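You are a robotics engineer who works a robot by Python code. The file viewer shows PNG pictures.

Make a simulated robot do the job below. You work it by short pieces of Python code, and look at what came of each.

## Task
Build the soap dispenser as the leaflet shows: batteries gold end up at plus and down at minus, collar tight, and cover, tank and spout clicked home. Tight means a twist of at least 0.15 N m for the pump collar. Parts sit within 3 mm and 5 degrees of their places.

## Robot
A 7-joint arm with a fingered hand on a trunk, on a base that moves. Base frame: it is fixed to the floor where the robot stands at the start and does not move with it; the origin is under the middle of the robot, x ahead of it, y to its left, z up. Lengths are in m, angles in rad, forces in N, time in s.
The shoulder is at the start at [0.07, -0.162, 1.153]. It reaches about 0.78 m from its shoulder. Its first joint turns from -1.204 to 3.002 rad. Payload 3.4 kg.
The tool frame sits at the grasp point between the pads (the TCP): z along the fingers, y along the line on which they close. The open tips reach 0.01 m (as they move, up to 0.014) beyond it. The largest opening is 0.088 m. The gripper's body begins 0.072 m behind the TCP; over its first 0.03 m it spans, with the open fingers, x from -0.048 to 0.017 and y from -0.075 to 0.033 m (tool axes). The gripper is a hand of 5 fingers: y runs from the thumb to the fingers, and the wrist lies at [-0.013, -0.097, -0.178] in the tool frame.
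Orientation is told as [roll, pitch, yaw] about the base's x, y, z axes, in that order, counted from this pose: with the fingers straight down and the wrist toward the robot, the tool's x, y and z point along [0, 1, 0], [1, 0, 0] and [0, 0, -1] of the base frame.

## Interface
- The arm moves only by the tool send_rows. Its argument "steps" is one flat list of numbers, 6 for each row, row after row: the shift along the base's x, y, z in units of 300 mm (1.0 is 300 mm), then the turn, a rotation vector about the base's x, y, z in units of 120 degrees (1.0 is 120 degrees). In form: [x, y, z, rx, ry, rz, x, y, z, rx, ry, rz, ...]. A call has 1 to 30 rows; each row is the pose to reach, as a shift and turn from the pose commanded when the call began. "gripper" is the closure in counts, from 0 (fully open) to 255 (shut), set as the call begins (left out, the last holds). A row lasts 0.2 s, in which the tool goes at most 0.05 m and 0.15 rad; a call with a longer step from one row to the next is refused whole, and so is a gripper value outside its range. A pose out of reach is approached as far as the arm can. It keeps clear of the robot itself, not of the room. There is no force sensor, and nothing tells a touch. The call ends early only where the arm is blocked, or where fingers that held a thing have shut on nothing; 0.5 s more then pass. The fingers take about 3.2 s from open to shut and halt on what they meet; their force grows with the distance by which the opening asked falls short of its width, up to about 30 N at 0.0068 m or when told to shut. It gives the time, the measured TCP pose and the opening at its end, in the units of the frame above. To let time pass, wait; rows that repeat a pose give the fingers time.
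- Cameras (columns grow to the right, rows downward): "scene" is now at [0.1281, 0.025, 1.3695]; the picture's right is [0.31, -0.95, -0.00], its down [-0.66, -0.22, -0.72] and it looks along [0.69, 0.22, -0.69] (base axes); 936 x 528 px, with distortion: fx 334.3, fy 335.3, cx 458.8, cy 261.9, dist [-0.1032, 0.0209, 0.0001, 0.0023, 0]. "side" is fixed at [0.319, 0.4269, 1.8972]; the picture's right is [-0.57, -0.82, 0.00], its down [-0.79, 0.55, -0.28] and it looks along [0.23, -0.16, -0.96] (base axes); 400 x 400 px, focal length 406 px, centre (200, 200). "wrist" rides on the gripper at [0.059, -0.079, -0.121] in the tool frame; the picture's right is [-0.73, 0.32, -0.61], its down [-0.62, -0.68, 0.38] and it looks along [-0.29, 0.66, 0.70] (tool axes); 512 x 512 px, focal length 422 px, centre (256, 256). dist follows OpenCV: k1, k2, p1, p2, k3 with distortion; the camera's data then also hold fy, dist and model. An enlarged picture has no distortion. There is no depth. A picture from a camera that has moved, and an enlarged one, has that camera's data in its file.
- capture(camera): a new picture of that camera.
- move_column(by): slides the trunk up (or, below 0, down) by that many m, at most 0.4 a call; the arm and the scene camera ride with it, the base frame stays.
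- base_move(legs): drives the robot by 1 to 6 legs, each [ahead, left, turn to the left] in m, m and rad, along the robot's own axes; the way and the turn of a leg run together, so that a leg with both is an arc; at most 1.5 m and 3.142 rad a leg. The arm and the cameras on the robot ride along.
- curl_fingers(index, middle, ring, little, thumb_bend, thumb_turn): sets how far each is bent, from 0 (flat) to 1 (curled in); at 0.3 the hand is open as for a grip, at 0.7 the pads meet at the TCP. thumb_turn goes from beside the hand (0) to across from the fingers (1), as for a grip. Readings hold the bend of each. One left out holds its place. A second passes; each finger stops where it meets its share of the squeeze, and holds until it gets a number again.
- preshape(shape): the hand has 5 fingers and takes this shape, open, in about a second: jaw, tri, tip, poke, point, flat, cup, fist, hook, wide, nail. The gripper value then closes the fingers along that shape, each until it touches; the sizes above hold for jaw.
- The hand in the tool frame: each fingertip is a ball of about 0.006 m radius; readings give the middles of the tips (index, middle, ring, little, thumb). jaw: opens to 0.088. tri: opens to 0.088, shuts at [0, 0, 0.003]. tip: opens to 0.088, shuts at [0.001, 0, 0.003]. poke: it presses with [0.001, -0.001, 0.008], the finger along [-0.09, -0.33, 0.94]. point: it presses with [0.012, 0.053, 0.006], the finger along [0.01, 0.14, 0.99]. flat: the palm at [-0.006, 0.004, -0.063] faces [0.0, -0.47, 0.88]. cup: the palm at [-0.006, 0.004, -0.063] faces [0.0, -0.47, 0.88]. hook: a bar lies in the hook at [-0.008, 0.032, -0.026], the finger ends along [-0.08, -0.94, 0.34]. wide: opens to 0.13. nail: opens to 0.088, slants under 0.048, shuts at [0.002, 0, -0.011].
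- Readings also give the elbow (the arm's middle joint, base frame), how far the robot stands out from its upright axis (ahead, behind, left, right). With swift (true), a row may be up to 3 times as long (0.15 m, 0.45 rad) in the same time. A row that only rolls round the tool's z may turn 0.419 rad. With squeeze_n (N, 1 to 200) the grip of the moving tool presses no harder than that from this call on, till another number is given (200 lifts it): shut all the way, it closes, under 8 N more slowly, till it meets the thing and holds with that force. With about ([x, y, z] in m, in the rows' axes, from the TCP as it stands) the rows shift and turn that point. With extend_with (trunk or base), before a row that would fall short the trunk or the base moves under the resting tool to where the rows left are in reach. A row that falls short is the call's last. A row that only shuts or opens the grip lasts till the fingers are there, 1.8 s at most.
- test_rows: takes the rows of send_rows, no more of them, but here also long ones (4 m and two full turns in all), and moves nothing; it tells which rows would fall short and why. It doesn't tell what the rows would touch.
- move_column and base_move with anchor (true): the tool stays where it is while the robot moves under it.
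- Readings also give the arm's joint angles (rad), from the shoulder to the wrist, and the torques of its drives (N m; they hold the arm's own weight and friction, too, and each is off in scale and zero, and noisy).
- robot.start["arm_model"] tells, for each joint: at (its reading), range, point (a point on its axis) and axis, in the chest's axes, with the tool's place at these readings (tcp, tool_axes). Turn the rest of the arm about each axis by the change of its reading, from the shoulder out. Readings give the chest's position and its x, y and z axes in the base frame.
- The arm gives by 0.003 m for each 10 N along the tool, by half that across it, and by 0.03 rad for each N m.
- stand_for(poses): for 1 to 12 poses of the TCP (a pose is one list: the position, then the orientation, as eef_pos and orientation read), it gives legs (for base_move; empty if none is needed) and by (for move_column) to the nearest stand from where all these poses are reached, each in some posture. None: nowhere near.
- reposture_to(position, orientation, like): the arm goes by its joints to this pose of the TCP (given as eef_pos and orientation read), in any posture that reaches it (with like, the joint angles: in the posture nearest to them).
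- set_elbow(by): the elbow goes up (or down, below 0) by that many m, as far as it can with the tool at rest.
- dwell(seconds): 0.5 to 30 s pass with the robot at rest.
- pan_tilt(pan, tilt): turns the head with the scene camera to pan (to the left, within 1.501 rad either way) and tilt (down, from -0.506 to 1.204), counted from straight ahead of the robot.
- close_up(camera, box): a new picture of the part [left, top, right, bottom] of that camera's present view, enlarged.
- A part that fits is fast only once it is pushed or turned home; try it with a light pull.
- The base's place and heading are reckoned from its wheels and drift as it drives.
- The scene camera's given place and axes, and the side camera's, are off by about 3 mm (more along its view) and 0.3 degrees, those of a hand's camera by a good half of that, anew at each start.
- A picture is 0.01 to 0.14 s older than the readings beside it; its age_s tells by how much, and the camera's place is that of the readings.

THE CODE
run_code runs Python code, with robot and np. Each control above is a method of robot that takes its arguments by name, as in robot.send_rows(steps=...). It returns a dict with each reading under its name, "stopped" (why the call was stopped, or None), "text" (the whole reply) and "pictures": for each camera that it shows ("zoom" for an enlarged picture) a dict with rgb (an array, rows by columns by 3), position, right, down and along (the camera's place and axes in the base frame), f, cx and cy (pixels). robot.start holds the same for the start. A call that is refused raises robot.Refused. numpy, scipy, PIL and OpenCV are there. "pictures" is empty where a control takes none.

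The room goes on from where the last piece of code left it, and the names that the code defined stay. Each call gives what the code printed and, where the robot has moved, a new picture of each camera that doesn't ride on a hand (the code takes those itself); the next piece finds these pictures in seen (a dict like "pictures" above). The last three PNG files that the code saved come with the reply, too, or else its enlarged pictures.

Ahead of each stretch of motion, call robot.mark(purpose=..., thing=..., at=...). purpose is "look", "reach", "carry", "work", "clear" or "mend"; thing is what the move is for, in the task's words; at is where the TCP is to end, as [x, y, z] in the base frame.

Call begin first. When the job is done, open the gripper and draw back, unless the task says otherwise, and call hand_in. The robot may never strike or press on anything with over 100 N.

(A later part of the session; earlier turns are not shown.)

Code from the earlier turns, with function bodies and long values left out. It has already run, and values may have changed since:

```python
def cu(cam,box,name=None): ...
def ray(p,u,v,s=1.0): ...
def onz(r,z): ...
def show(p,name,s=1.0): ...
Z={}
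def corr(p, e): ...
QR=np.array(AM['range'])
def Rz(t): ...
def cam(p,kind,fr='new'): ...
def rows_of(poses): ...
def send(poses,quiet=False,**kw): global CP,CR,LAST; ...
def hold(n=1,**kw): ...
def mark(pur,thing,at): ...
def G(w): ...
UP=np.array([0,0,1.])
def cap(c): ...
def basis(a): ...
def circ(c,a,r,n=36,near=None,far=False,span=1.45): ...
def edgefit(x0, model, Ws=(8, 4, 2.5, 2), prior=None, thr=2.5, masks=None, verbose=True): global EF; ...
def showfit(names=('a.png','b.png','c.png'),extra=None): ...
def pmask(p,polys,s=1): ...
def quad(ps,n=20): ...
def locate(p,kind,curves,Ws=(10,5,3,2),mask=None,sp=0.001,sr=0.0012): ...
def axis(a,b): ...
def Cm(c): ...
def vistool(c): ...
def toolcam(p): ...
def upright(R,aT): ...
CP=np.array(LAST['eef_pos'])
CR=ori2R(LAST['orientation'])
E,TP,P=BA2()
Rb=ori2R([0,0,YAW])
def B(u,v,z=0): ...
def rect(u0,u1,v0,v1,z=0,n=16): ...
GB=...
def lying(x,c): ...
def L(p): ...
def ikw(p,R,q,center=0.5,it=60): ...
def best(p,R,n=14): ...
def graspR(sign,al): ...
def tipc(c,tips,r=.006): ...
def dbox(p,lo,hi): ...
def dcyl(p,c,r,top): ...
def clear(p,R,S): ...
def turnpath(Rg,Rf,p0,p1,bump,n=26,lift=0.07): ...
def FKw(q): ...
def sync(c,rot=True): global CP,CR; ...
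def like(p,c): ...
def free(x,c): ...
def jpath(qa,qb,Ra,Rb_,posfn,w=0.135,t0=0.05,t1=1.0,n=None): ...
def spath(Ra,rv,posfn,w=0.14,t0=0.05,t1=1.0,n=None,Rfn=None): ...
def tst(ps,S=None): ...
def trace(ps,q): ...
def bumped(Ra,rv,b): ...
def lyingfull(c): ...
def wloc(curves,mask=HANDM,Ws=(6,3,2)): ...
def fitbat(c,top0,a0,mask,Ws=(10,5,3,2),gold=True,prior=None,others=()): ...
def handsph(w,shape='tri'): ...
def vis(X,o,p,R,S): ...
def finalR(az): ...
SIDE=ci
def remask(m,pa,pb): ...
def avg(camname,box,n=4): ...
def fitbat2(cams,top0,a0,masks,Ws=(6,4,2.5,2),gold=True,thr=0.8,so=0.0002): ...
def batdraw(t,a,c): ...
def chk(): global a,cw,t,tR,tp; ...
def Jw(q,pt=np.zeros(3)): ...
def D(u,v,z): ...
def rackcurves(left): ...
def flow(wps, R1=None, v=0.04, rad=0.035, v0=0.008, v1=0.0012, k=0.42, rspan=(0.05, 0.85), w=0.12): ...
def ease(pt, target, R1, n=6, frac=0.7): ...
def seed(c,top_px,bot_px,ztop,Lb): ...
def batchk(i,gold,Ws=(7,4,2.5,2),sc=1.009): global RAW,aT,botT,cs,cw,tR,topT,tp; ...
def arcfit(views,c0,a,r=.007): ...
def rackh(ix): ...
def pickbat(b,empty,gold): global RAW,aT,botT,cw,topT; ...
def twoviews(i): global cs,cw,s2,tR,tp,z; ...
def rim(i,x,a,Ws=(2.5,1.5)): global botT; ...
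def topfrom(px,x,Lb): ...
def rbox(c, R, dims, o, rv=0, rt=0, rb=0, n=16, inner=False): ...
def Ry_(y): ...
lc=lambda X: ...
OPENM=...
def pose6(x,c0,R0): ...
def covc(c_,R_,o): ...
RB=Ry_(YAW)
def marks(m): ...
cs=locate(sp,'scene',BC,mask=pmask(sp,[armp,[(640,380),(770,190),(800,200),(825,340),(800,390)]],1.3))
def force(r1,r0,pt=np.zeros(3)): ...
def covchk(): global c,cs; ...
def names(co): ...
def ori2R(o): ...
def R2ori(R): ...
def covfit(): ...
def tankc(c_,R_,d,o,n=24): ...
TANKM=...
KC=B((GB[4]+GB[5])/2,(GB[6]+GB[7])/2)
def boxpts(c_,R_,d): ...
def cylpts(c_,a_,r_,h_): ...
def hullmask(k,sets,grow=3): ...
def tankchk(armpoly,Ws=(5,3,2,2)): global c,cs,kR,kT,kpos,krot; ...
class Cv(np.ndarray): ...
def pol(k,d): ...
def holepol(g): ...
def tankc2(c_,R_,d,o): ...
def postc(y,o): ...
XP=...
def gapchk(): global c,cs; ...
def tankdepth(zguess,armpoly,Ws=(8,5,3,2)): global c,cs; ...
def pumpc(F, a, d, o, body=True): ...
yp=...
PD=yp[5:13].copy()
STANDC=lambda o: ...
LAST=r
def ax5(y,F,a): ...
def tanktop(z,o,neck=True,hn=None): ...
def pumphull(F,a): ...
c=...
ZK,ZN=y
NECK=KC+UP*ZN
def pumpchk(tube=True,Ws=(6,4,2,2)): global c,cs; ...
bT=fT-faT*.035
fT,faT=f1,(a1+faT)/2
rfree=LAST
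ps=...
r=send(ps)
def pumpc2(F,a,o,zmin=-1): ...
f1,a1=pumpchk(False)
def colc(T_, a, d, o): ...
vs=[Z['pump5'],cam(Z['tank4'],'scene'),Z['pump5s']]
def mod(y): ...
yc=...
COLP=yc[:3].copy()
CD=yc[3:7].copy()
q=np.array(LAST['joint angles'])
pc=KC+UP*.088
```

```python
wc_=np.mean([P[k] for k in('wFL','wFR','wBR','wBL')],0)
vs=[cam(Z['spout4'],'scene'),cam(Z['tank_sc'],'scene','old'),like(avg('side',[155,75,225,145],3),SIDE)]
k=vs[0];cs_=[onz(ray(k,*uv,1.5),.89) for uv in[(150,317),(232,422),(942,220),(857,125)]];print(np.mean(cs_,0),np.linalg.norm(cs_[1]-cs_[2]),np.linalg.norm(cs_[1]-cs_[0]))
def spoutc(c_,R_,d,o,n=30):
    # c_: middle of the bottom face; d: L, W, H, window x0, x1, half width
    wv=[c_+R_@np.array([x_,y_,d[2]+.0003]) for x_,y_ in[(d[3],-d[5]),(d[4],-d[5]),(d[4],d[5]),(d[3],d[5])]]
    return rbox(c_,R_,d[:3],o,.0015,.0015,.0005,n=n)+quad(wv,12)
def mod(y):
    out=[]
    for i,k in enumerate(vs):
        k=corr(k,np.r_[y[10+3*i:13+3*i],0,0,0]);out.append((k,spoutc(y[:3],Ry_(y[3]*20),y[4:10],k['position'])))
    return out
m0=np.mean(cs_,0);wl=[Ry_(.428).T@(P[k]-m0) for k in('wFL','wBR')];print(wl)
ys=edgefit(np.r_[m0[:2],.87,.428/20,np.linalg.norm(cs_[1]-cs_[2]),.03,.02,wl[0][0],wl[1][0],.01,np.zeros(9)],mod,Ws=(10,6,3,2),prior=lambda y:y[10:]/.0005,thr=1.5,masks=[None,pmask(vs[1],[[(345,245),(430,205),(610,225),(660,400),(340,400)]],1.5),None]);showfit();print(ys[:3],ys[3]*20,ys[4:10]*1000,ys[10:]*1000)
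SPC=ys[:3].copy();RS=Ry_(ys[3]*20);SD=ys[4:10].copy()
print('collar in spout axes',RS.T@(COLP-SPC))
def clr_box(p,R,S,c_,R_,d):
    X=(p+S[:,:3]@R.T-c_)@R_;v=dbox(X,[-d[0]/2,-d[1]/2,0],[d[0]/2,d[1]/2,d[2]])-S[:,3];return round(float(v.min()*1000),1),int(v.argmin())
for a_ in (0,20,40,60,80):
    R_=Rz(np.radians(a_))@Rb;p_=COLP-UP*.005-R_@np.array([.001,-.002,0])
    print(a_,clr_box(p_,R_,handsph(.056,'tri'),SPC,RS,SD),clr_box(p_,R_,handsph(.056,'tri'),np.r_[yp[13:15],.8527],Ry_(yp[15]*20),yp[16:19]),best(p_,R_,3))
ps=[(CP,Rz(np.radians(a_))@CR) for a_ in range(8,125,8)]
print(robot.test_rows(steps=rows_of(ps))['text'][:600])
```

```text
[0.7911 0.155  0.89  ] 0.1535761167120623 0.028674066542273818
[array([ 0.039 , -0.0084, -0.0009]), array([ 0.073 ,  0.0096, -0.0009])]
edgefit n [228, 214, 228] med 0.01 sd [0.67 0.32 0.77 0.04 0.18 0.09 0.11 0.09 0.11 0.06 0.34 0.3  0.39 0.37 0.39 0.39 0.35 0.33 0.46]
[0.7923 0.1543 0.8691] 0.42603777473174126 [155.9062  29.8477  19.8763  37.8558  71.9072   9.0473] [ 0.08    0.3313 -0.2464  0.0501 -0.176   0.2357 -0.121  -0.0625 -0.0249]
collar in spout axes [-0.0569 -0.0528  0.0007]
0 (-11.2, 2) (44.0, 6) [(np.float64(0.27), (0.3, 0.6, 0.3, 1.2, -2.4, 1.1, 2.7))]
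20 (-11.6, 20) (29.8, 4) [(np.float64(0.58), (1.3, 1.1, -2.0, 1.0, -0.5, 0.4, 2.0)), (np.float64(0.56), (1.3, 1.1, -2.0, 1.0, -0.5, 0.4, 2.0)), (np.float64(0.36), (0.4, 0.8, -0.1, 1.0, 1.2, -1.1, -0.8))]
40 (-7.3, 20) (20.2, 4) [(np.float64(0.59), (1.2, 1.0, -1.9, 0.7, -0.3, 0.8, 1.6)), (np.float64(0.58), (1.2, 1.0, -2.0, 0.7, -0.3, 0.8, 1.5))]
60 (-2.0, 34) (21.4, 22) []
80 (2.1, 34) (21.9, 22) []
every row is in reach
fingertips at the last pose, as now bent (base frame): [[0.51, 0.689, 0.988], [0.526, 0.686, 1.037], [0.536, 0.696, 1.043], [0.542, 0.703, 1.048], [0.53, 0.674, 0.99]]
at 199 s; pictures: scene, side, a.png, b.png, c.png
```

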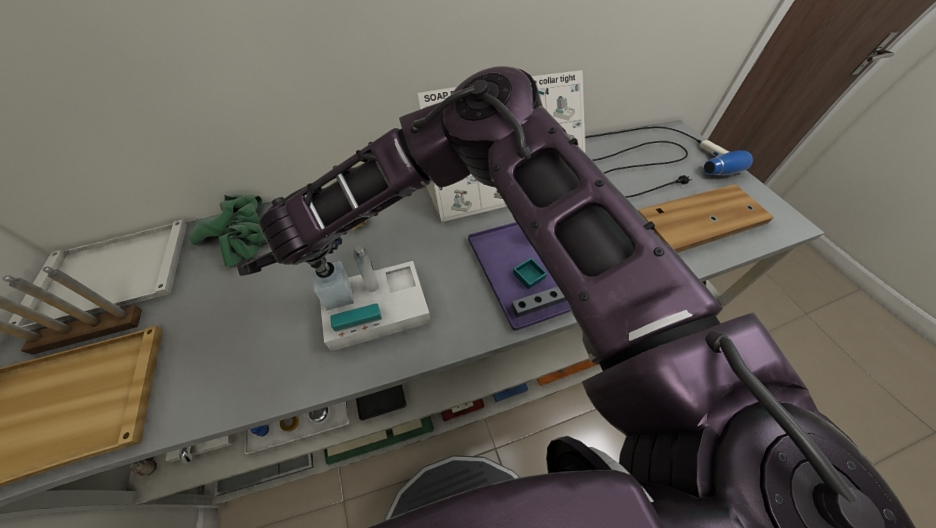

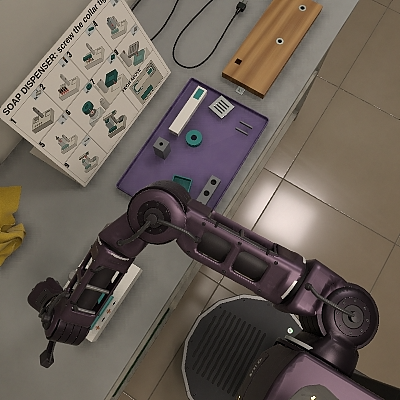

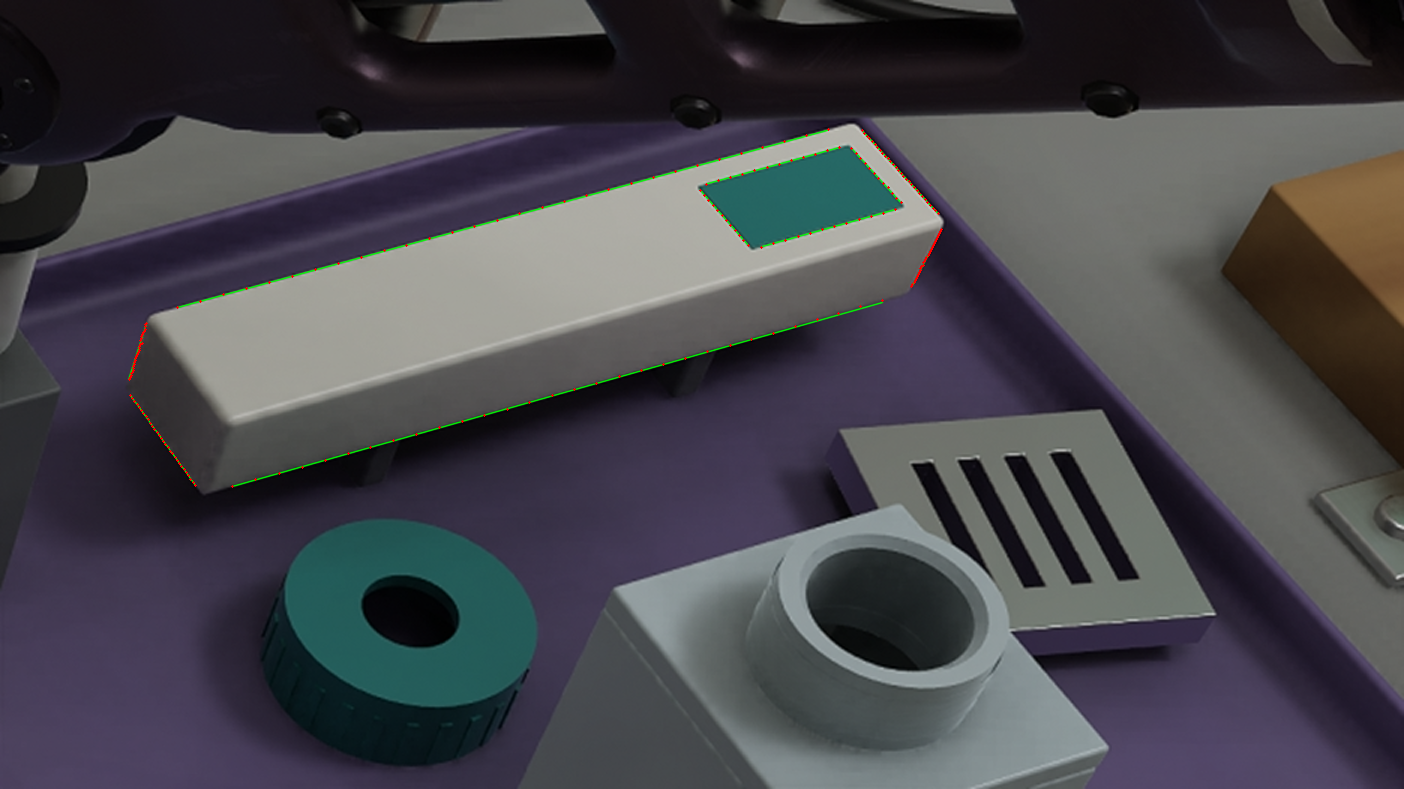

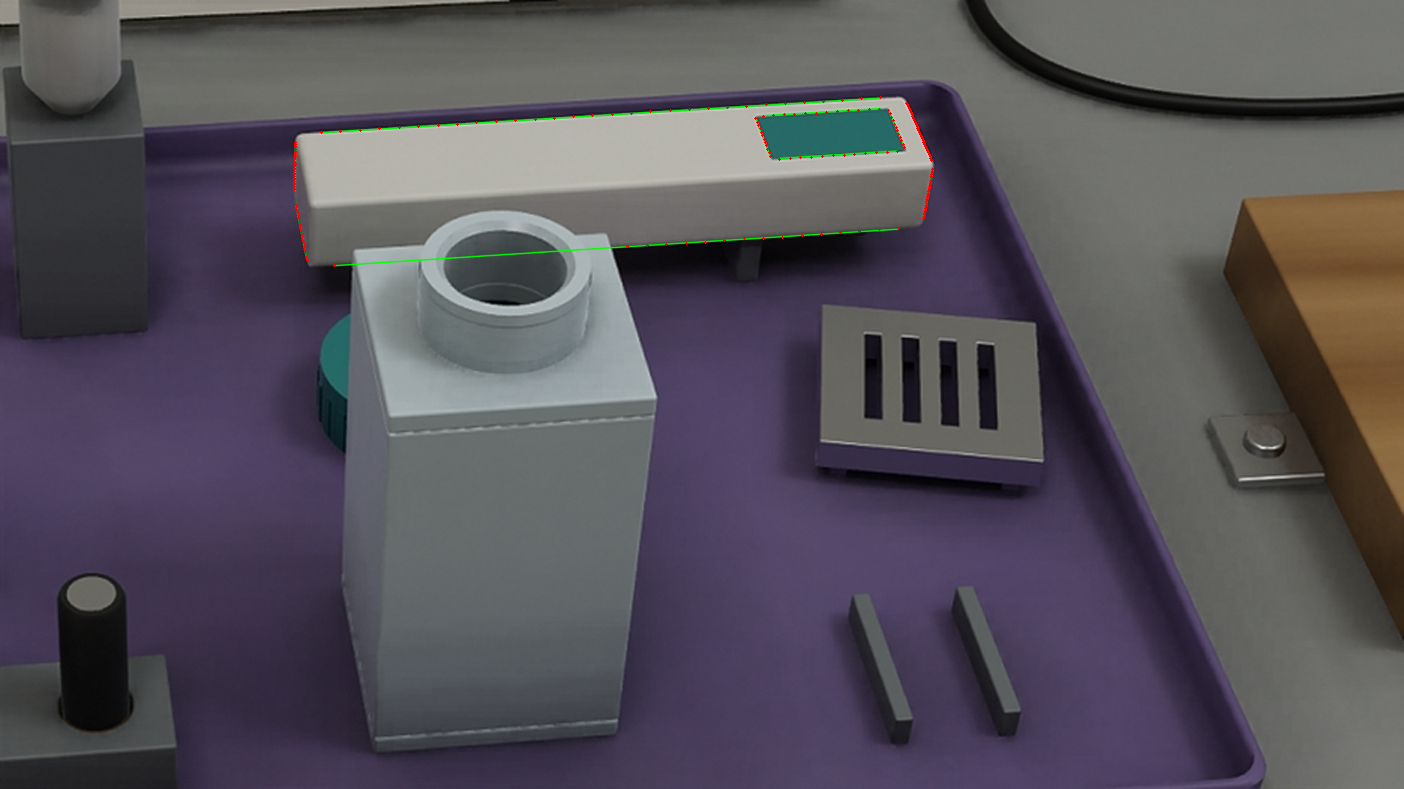

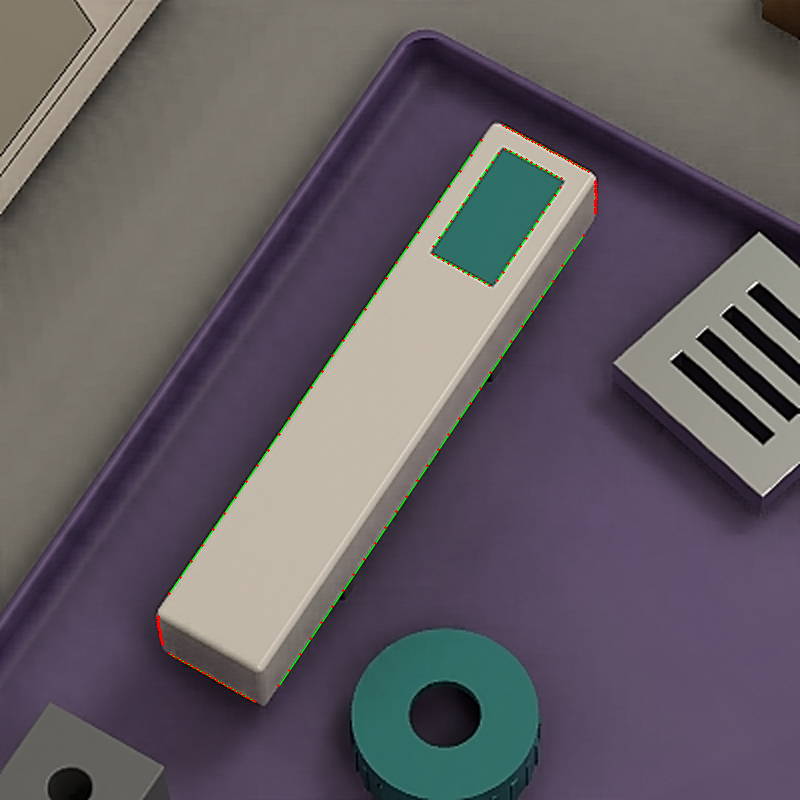

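```python
STB=(np.r_[yp[13:15],.8527],Ry_(yp[15]*20),yp[16:19])
CT_=np.array([.001,-.002,-.005])
for a_ in (-45,-55,-65,-75,-90):
    R_=Rz(np.radians(a_))@Rb;p_=COLP-R_@CT_
    hov=p_+UP*.05
    ps=flow([CP+D(-2,0,55),B(.2,.09,.15),hov+D(-30,-5,30),hov],R_,v=0.045,rad=[0.03,.06,0.045],v1=0.006,rspan=(0.3,0.95))+[(p_+UP*.025,R_),(p_,R_)]
    qq=np.array(LAST['joint angles'])
    for p,R in ps: qq,e_,m_=ikw(p,R,qq,center=0.1,it=25)
    print(a_,clr_box(p_,R_,handsph(.056,'tri'),SPC,RS,SD),clr_box(p_,R_,handsph(.056,'tri'),*STB),qq.round(2),round(e_,4),round(m_,2),robot.test_rows(steps=rows_of(ps[-30:]))['text'][:40])
```

```text
-45 (-3.8, 3) (55.3, 14) [ 1.31  1.11 -1.98  1.39  0.72 -0.81  1.69] 0.0 0.59 every row is in reach
fingertips at the 
-55 (0.2, 3) (48.8, 14) [ 1.34  1.07 -2.02  1.37  0.76 -0.92  1.84] 0.0 0.5 every row is in reach
fingertips at the 
-65 (5.6, 3) (42.1, 14) [ 1.38  1.01 -2.08  1.33  0.85 -1.01  1.97] 0.0 0.41 every row is in reach
fingertips at the 
-75 (12.0, 3) (35.5, 14) [ 1.41  0.95 -2.14  1.27  0.95 -1.08  2.08] 0.0 0.34 every row is in reach
fingertips at the 
-90 (22.6, 3) (26.3, 14) [ 1.44  0.85 -2.21  1.14  1.15 -1.16  2.21] 0.0 0.25 every row is in reach
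fingertips at the
at 199 s; pictures: scene, side
```

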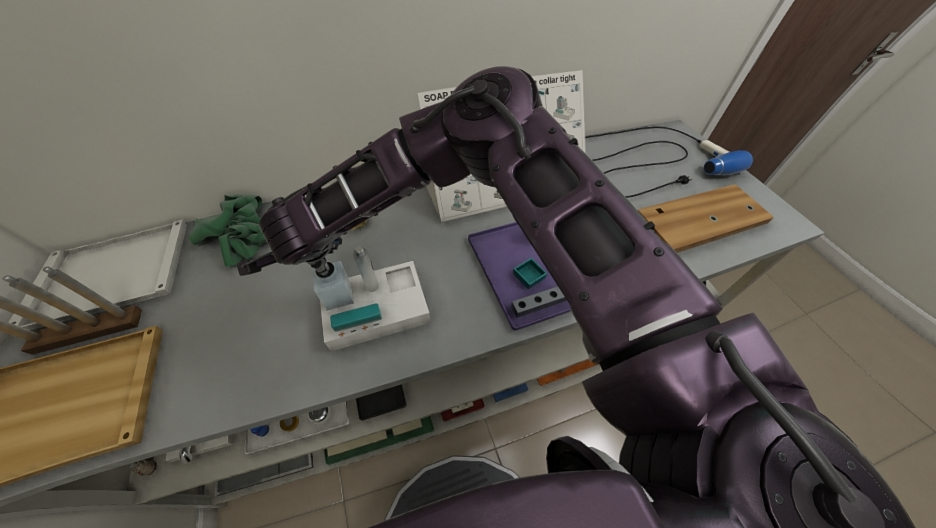

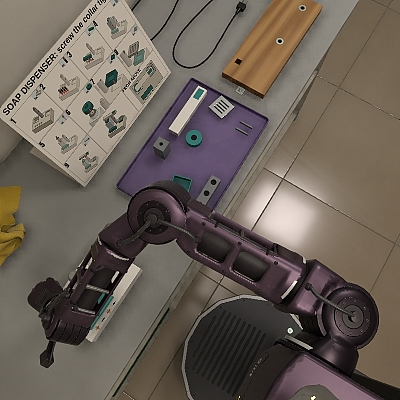

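```python
Rg=Rz(np.radians(-78))@Rb;pg=COLP-Rg@CT_;hov=pg+UP*.045
mark('clear','pump',CP)
hold(2,gripper=G(0.027),squeeze_n=10)
ps=flow([CP+D(-2,0,60),B(.2,.09,.152),hov+D(-35,-5,35),hov],Rg,v=0.045,rad=[0.03,.06,0.045],v1=0.006,rspan=(0.3,0.95))
S_=handsph(.056,'tri');tst(ps,S_);m1=min(clr_box(p,R,S_,*STB)[0] for p,R in ps);m2=min(clear(p,R,S_)['post'][0] for p,R in ps);print(m1,m2,[L(p).round(0).tolist() for p,R in ps[:6]])
assert m1>12 and m2>12
mark('reach','collar',pg)
send(ps,gripper=G(0.06))
r=robot.preshape(shape='tri');LAST=r;print(r['fingertips'],r['joint angles'])
c=wloc(lambda c:colc(COLP,UP,CD,c['position'])+spoutc(SPC,RS,SD,c['position']),mask=OPENM,Ws=(8,4,2));showfit(['a.png'])
tp,tR=vistool(c);print(tR.T@(COLP-tp)*1000)
Z['pump7']=cu('scene',[295,235,395,305]);show(Z['pump7'],'b.png',1.5)
```

```text
t 200.5 cmd [0.5194 0.6822 0.9916] err mm [ 0.8 -0.3  2.4] rot [0.001 0.001 0.   ] w 0.0245 tq [13.41, 0.41, 4.03, -0.93, -0.47, -0.08, -0.01]
23 every row is in reach [(49.2, 9), (98.2, 9), (28.3, 46)]
41.4 28.3 [[39.0, 96.0, 109.0], [39.0, 96.0, 122.0], [39.0, 96.0, 142.0], [64.0, 95.0, 159.0], [99.0, 94.0, 158.0], [134.0, 92.0, 156.0]]
t 205.6 cmd [0.7211 0.1821 0.9098] err mm [-0.6 -0.9  0. ] rot [-0.002  0.005  0.   ] w 0.0596 tq [10.45, 0.06, 3.45, -1.18, -0.5, -0.25, 0.0]
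[[0.0072, 0.049, 0.002], [-0.0077, 0.0455, 0.0029], [-0.0202, -0.0056, -0.0462], [-0.031, -0.0068, -0.0518], [0.0, -0.0508, 0.0013]] [1.564, 0.979, -2.208, 1.365, 1.018, -1.173, 2.087]
edgefit n [354] med 0.23 sd [0.22 0.18 0.13 0.88 1.05 0.8 ]
 loc wrist [1.3 0.2 2.3 0.9 1.3 1. ]
 vis-cmd [-1.4 -3.4 -0.9]  vis-read (tool) [-2.2  1.7  1. ]
[ 4.3186 -3.975  39.0684]
at 207 s; pictures: scene, side, a.png, b.png
```

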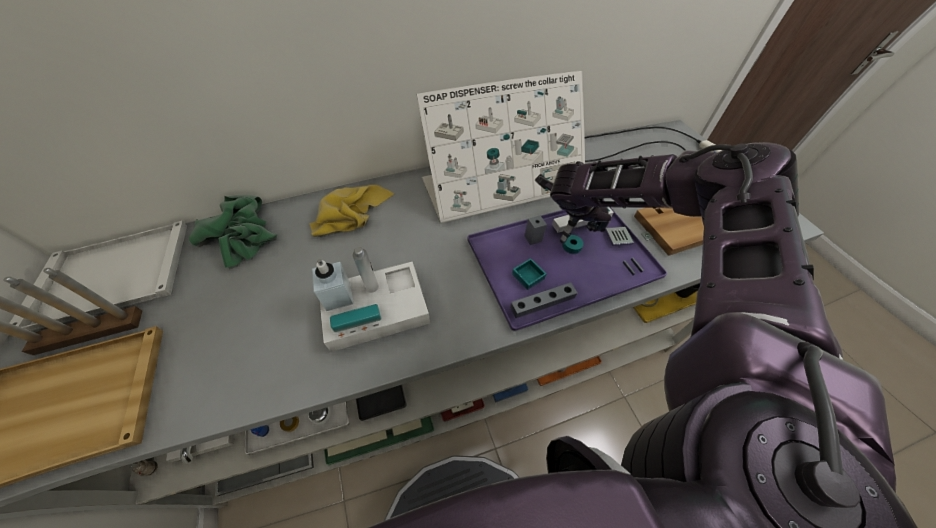

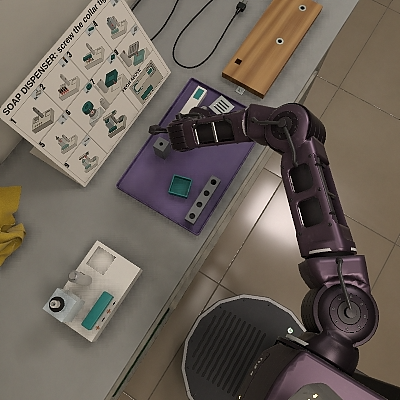

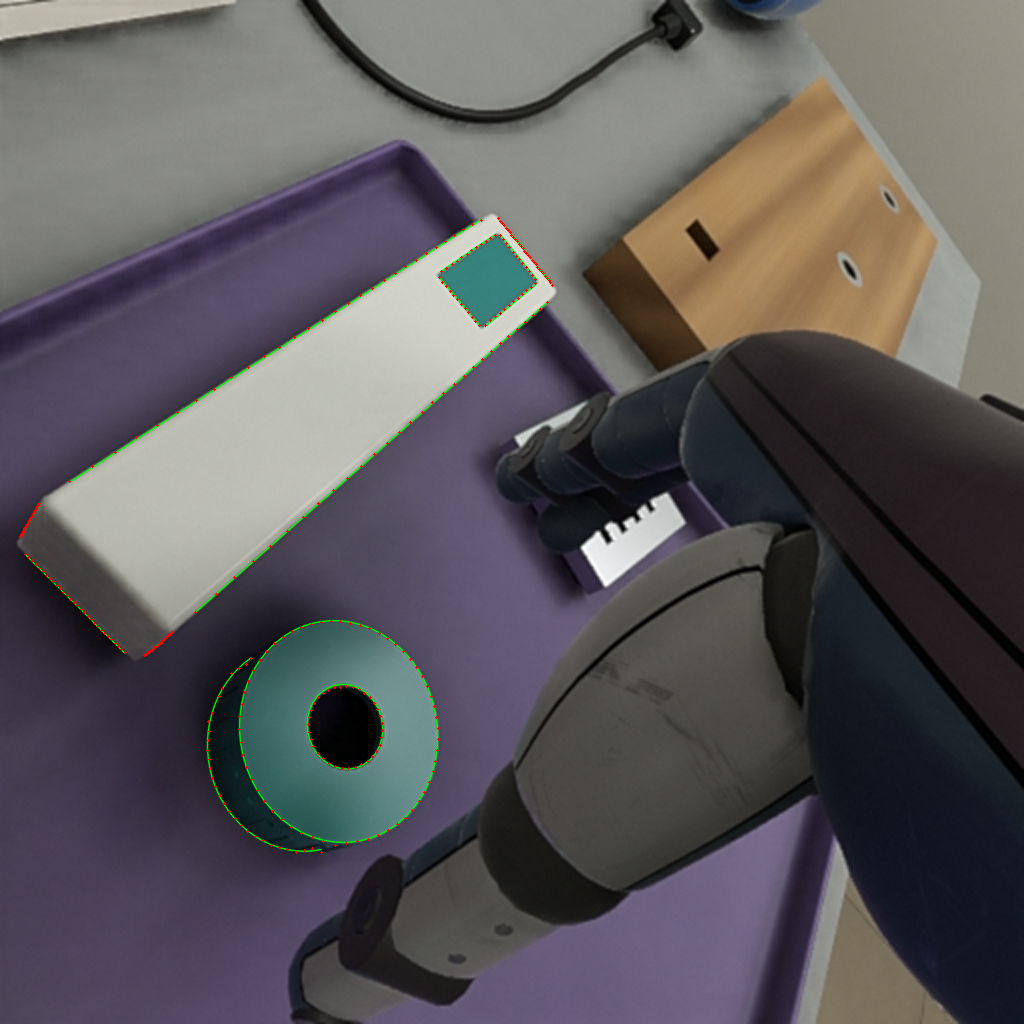

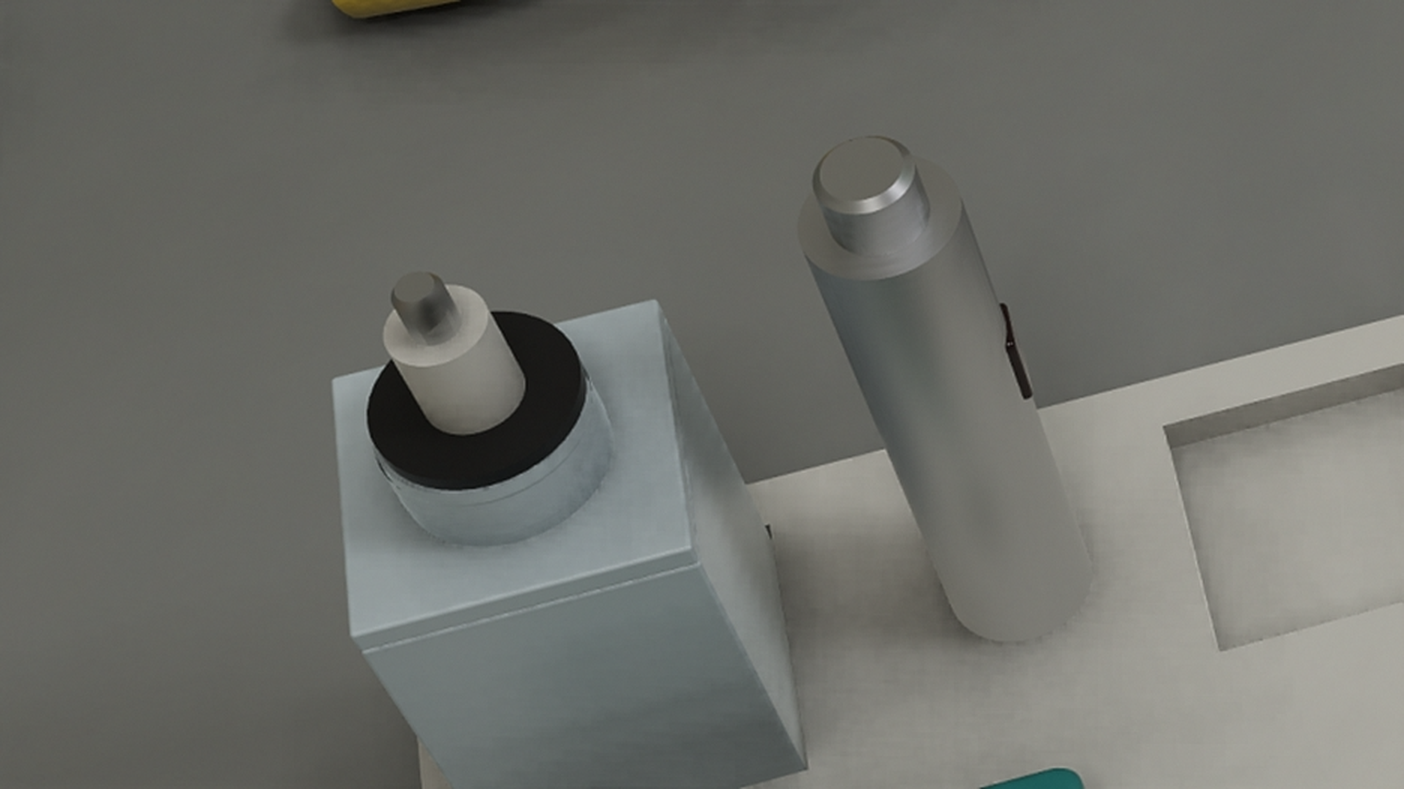

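```python
Z['colw']=c;Z['pump7s']=like(avg('side',[25,265,95,335],3),SIDE)
k=cam(Z['pump7'],'scene');k=locate(Z['pump7'],'scene',postc(XP,k['position'])+tanktop(ZK,k['position'],neck=False)+rect(*GB[8:12]),mask=hullmask(k,pumphull(KC+UP*.089,UP)[::3]+[cylpts(KC+UP*.071,UP,.018,.015)],5),Ws=(6,3,2));Z['pump7']=k
g=(KC+UP*.089,UP)
y=edgefit(np.zeros(5),lambda y:[(k,pumpc(*ax5(y,*g),PD,k['position'],body=False)) for k in (Z['pump7'],Z['pump7s'])],Ws=(6,3,2),prior=lambda y:y/np.r_[.0004,.0004,.002,.0005,.0005]);PF2,PA2=ax5(y,*g);print(L(PF2)-L(KC),RB.T@PA2)
sync(c)
r=send(ease(CT_,COLP+UP*.0003,Rg,n=8,frac=0.5),gripper=G(0.055),squeeze_n=12);print(r['fingertips'])
c=wloc(lambda c:colc(COLP,UP,CD,c['position'])+spoutc(SPC,RS,SD,c['position']),mask=TANKM,Ws=(8,4,2));showfit(['a.png'])
tp,tR=vistool(c);e=tR.T@(COLP-tp);print(e*1000)
show(cu('scene',[530,200,620,270]),'b.png',1.3)
```

```text
edgefit n [220] med 0.23 sd [0.39 0.43 0.32 0.62 0.61 0.68]
 loc scene [ 0.1  0.5  0.  -0.1 -0.4  0.9]
edgefit n [124, 123] med 0.22 sd [0.08 0.07 0.14 0.16 0.16]
[ 0.3551  0.7457 89.1397] [ 0.0013 -0.0003  1.    ]
sync mm [-1.4 -3.4 -0.9] [-0.0034  0.0029  0.0013]
t 208.6 cmd [0.7211 0.1821 0.8651] err mm [1.3 2.2 2. ] rot [-0.002 -0.001  0.   ] w 0.0555 tq [10.69, 0.99, 3.03, -0.94, -0.43, -0.2, 0.01]
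[[0.007, 0.0347, 0.004], [-0.0067, 0.0341, 0.0032], [-0.0202, -0.0056, -0.0462], [-0.0312, -0.0072, -0.0507], [-0.0012, -0.0333, 0.0026]]
edgefit n [315] med 0.24 sd [0.17 0.13 0.15 0.84 1.   0.79]
 loc wrist [1.1 1.4 1.  1.5 1.7 1.7]
 vis-cmd [ 0.2 -0.2  0.7]  vis-read (tool) [-2.4  1.3  1.3]
[ 1.0137 -2.2767 -3.9588]
at 209 s; pictures: scene, side, a.png, b.png
```

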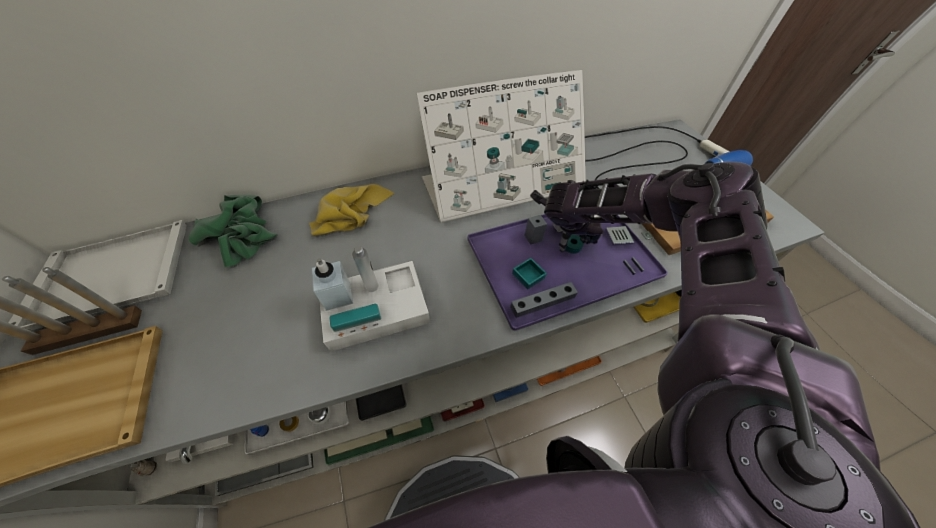

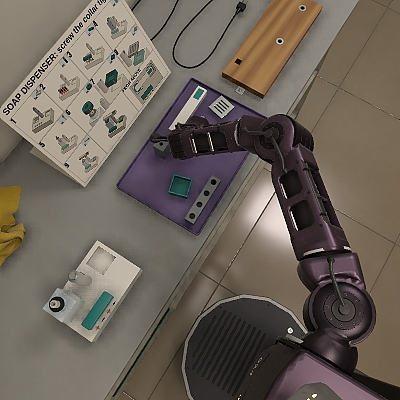

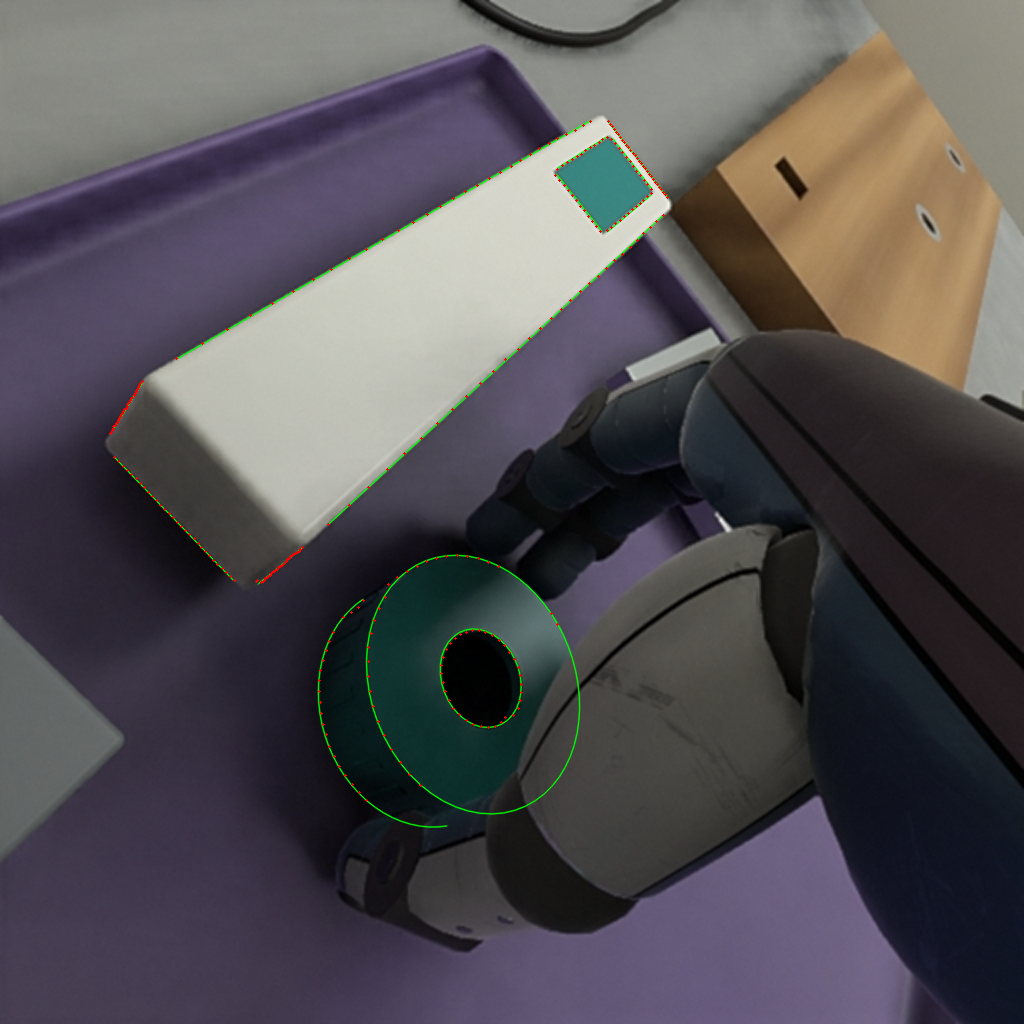

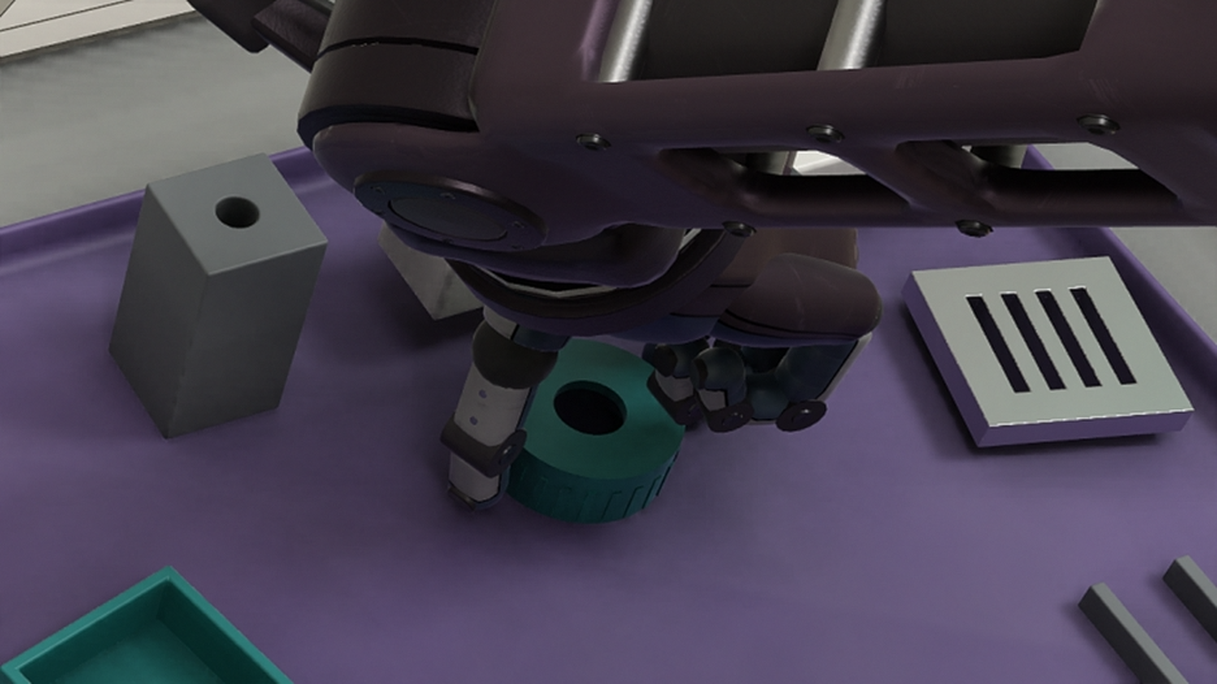

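```python
Z['grate8']=cam(avg('scene',[590,212,660,262],3),'scene')
sync(c)
r=send([(CP-UP*.0005,CR),(CP-UP*.0008,CR)],gripper=G(0.0375),squeeze_n=12);print(r['fingertips'],r['bend'])
COLM=[[(330,900),(350,800),(420,760),(500,760),(520,730),(575,640),(540,590),(450,545),(480,470),(600,380),(740,320),(850,330),(1024,390),(1024,1024),(930,1024),(800,820),(600,950),(420,950)]]
def colhand(T0,a0,Ws=(8,4,2)):
    wt=toolcam(cap('wrist'))
    y=edgefit(np.zeros(5),lambda y:[(wt,colc(*ax5(y,T0,a0),CD,wt['position']))],Ws=Ws,prior=lambda y:y/np.r_[.002,.002,.002,.001,.001],masks=[pmask(wt,COLM,2)],thr=1.2);showfit(['a.png'])
    T1,a1=ax5(y,T0,a0);print('collar in hand',T1*1000,a1);return T1,a1
lT,laT=colhand(e-[0,0,.0008],tR.T@UP)
show(cu('scene',[530,200,620,270]),'b.png',1.3)
```

```text
sync mm [ 0.2 -0.2  0.7] [-0.0027 -0.0019  0.0006]
t 210.1 cmd [0.7212 0.1819 0.865 ] err mm [1.7 3.1 1.9] rot [ 0.001  0.001 -0.   ] w 0.0381 tq [11.08, 1.1, 2.95, -1.0, -0.44, -0.23, 0.0]
[[0.0061, 0.0231, 0.0029], [-0.0066, 0.0247, 0.0023], [-0.0203, -0.0062, -0.0506], [-0.0299, -0.0062, -0.0562], [-0.0004, -0.0267, 0.0025]] [0.53, 0.53, 0.99, 1.0, 0.53, 1.0]
edgefit n [82] med 0.24 sd [0.17 0.27 0.44 0.42 0.48]
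collar in hand [ 0.505  -1.9962 -5.0872] [-0.0032  0.0033 -1.    ]
at 210 s; pictures: scene, side, a.png, b.png
```

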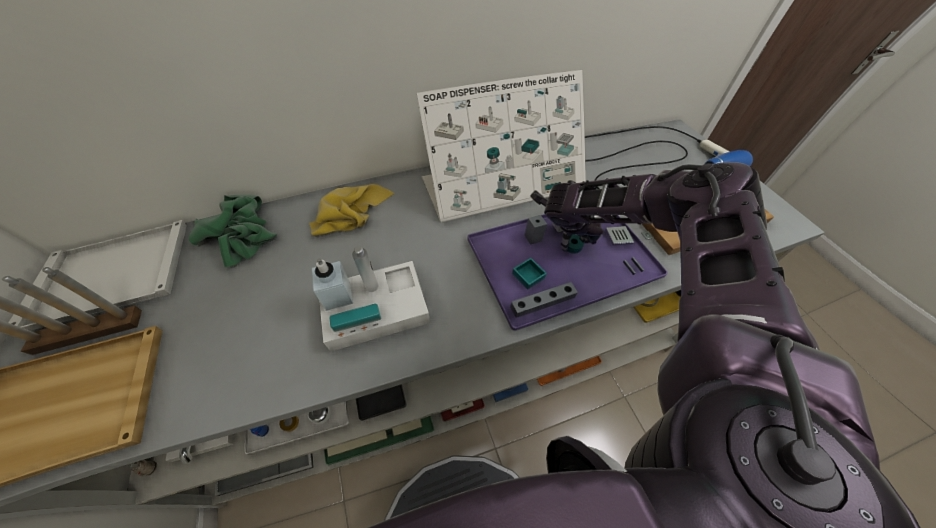

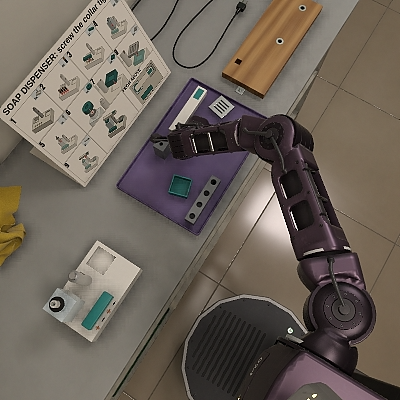

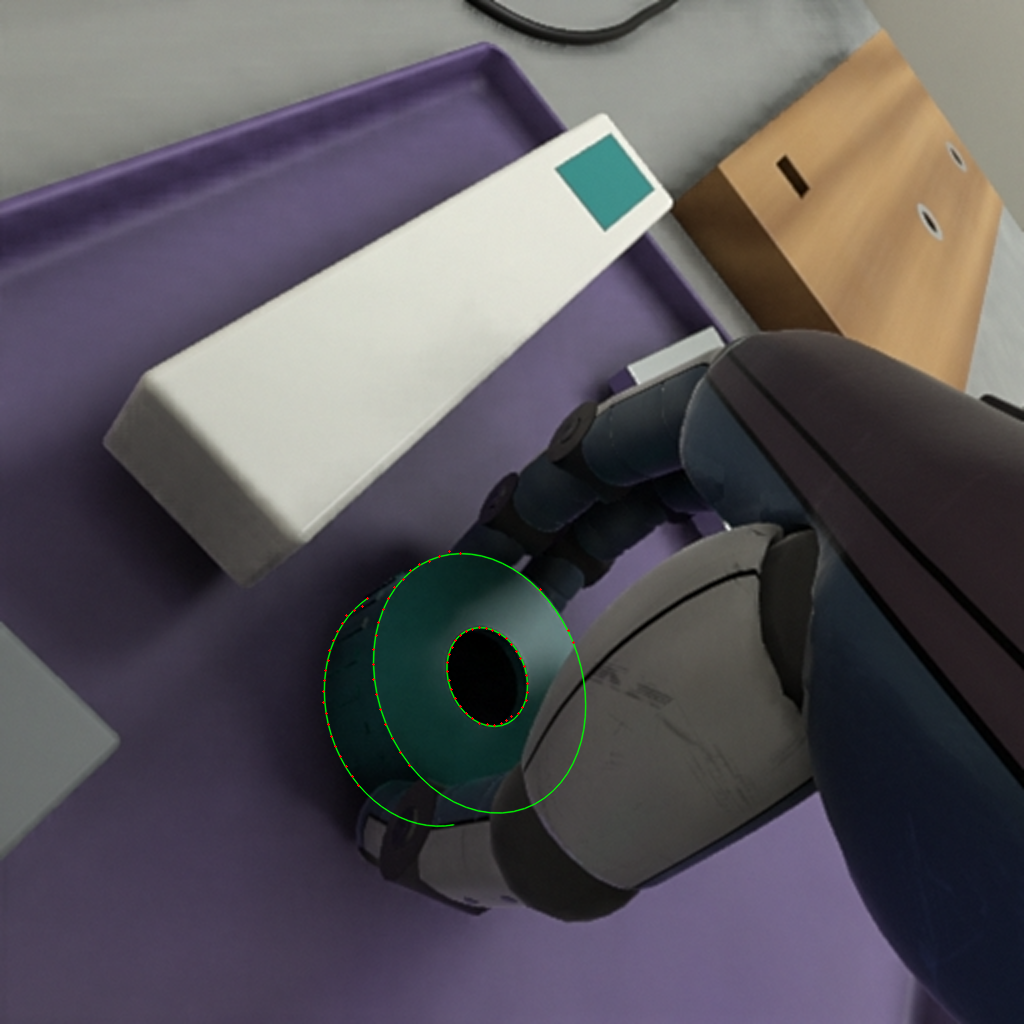

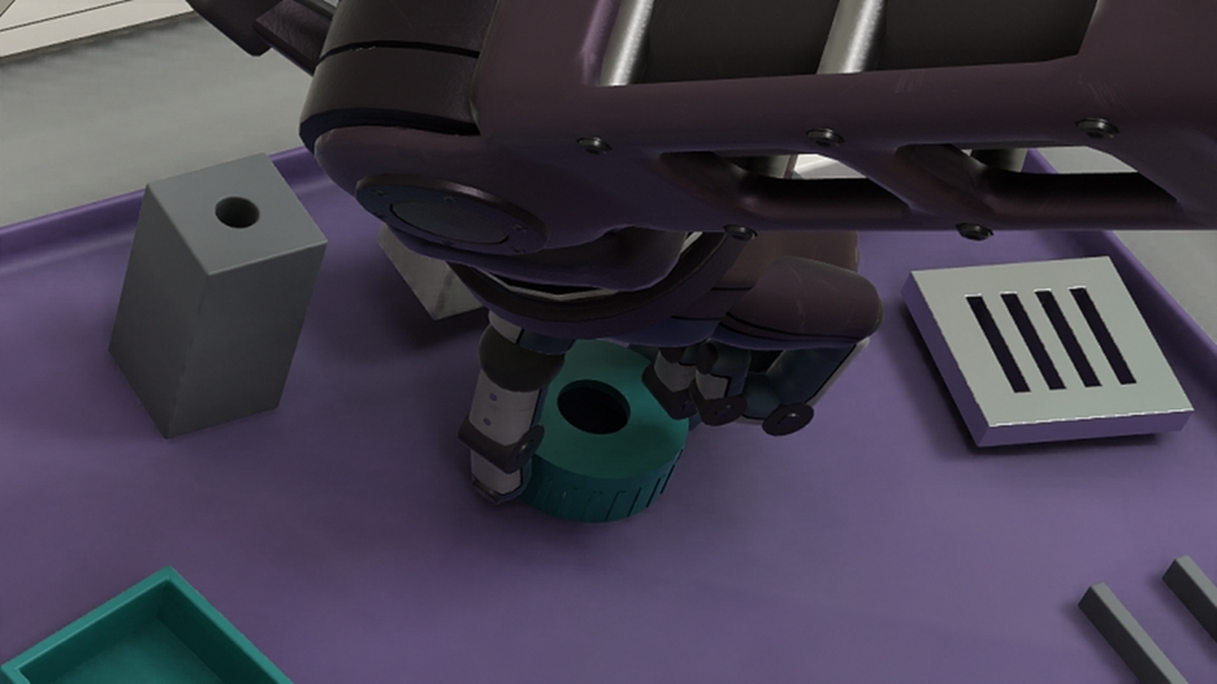

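```python
AXIS=KC+D(0.2,0.4,0)
osc=np.array(cs['position'])
for a_ in (70,80,90,100,110):
    R_=Rz(np.radians(a_))@Rb;p_=AXIS+UP*.113-R_@lT
    print(a_,[vis(AXIS+D(du,dv,113),osc,p_,R_,handsph(.04,'tri')) for du,dv in[(0,0),(-20,-10),(0,-22),(18,-12)]])
R1=upright(Rz(np.radians(100))@Rb,laT)
p1=AXIS+UP*.125-R1@lT
ps=flow([CP+D(-3,-3,90),B(.24,.09,.155),p1+UP*.033,p1],R1,v=0.04,v0=0.005,rad=[0.05,.06,0.025],v1=0.003,rspan=(0.08,0.92),w=0.135)
S_=handsph(.04,'tri');tst(ps,S_);print(min(clr_box(p,R,S_,*STB)[0] for p,R in ps),min(clr_box(p,R,S_,SPC,RS,SD)[0] for p,R in ps),[L(p+R@lT).round(0).tolist() for p,R in ps])
q=trace(ps,LAST['joint angles'])
```

```text
70 [np.float64(15.1), np.float64(12.7), np.float64(21.3), np.float64(1.4)]
80 [np.float64(17.5), np.float64(9.4), np.float64(24.3), np.float64(5.2)]
90 [np.float64(18.7), np.float64(6.6), np.float64(27.1), np.float64(8.7)]
100 [np.float64(18.7), np.float64(4.2), np.float64(24.3), np.float64(12.2)]
110 [np.float64(18.7), np.float64(2.1), np.float64(20.9), np.float64(15.8)]
33 every row is in reach [(9.4, 9), (108.8, 9), (23.4, 9)]
36.1 16.4 [[576.0, 84.0, -16.0], [576.0, 83.0, -8.0], [576.0, 83.0, 5.0], [575.0, 82.0, 26.0], [569.0, 82.0, 48.0], [555.0, 81.0, 67.0], [534.0, 81.0, 79.0], [512.0, 82.0, 86.0], [489.0, 82.0, 92.0], [466.0, 82.0, 99.0], [443.0, 83.0, 105.0], [421.0, 83.0, 111.0], [398.0, 84.0, 117.0], [375.0, 84.0, 123.0], [352.0, 85.0, 130.0], [330.0, 85.0, 136.0], [307.0, 86.0, 142.0], [284.0, 87.0, 148.0], [261.0, 87.0, 153.0], [238.0, 88.0, 156.0], [215.0, 89.0, 159.0], [191.0, 90.0, 159.0], [167.0, 90.0, 159.0], [144.0, 91.0, 159.0], [120.0, 92.0, 159.0], [96.0, 93.0, 159.0], [73.0, 94.0, 158.0], [49.0, 94.0, 155.0], [40.0, 94.0, 145.0], [38.0, 94.0, 137.0], [38.0, 94.0, 132.0], [38.0, 94.0, 129.0],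 [38.0, 94.0, 125.0]]
[ 1.43  0.94 -2.14  1.27  0.98 -1.11  2.11] 0.0
[ 1.54  1.   -2.14  1.38  0.99 -1.21  2.07] 0.0
[ 1.71  1.13 -2.15  1.68  0.87 -1.2   1.85] 0.0
[ 1.77  1.14 -2.15  1.87  0.81 -1.11  1.65] 0.0
[ 1.82  1.11 -2.15  1.97  0.84 -0.96  1.38] 0.0
[ 1.87  1.02 -2.16  1.98  0.99 -0.78  1.06] 0.0
[ 1.92  0.87 -2.17  1.91  1.3  -0.6   0.59] 0.0
[ 1.85  0.7  -2.08  1.75  1.77 -0.57 -0.07] 0.0
[ 1.68  0.5  -1.86  1.49  2.07 -0.78 -0.64] 0.0
[ 1.59  0.24 -1.74  1.17  2.18 -1.01 -0.99] 0.0
[ 1.54  0.2  -1.75  1.12  2.17 -0.98 -1.01] 0.0
[ 1.53  0.2  -1.75  1.11  2.17 -0.97 -1.02] 0.0
at 210 s; pictures: scene, side
```

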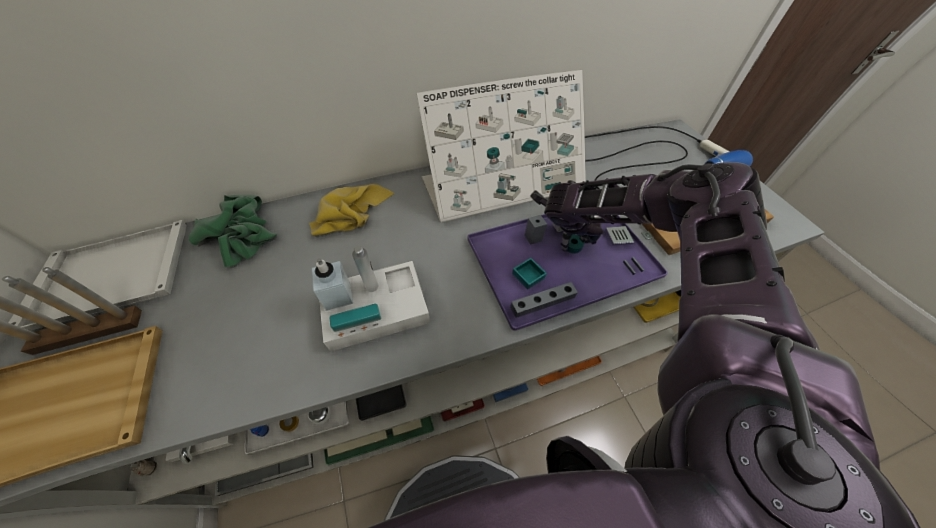

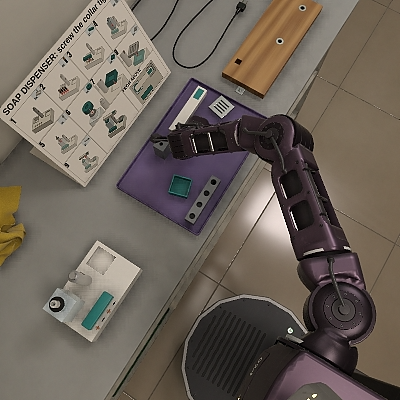

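```python
ps=flow([CP+D(-3,-3,90),B(.24,.09,.155),p1+UP*.033,p1],R1,v=0.04,v0=0.006,rad=[0.05,.06,0.025],v1=0.004,rspan=(0.03,0.955),w=0.145)
print(len(ps),min(clr_box(p,R,S_,SPC,RS,SD)[0] for p,R in ps));assert len(ps)<=30
mark('carry','collar',AXIS+UP*.095-R1@lT)
r=send(ps,gripper=G(0.034),squeeze_n=12);print(r['fingertips'],r['joint angles'])
lT,laT=colhand(lT,laT)
show(cu('scene',[270,205,390,295]),'b.png',1.4)
```

```text
29 16.8
t 216.4 cmd [0.5169 0.6848 1.0107] err mm [1.7 3.1 0.9] rot [ 0.006  0.002 -0.002] w 0.0374 tq [14.35, -0.8, 4.62, 0.03, 0.39, 0.18, -0.02]
[[0.0078, 0.0237, 0.0032], [-0.0066, 0.0247, 0.0023], [-0.0211, -0.0026, -0.0552], [-0.0305, -0.0052, -0.0587], [-0.001, -0.0258, 0.0019]] [1.499, 0.194, -1.696, 1.105, 2.11, -0.993, -0.998]
edgefit n [79] med 0.23 sd [0.17 0.27 0.45 0.46 0.52]
collar in hand [ 0.6857 -2.0315 -5.6978] [ 0.0003  0.0076 -1.    ]
at 216 s; pictures: scene, side, a.png, b.png
```

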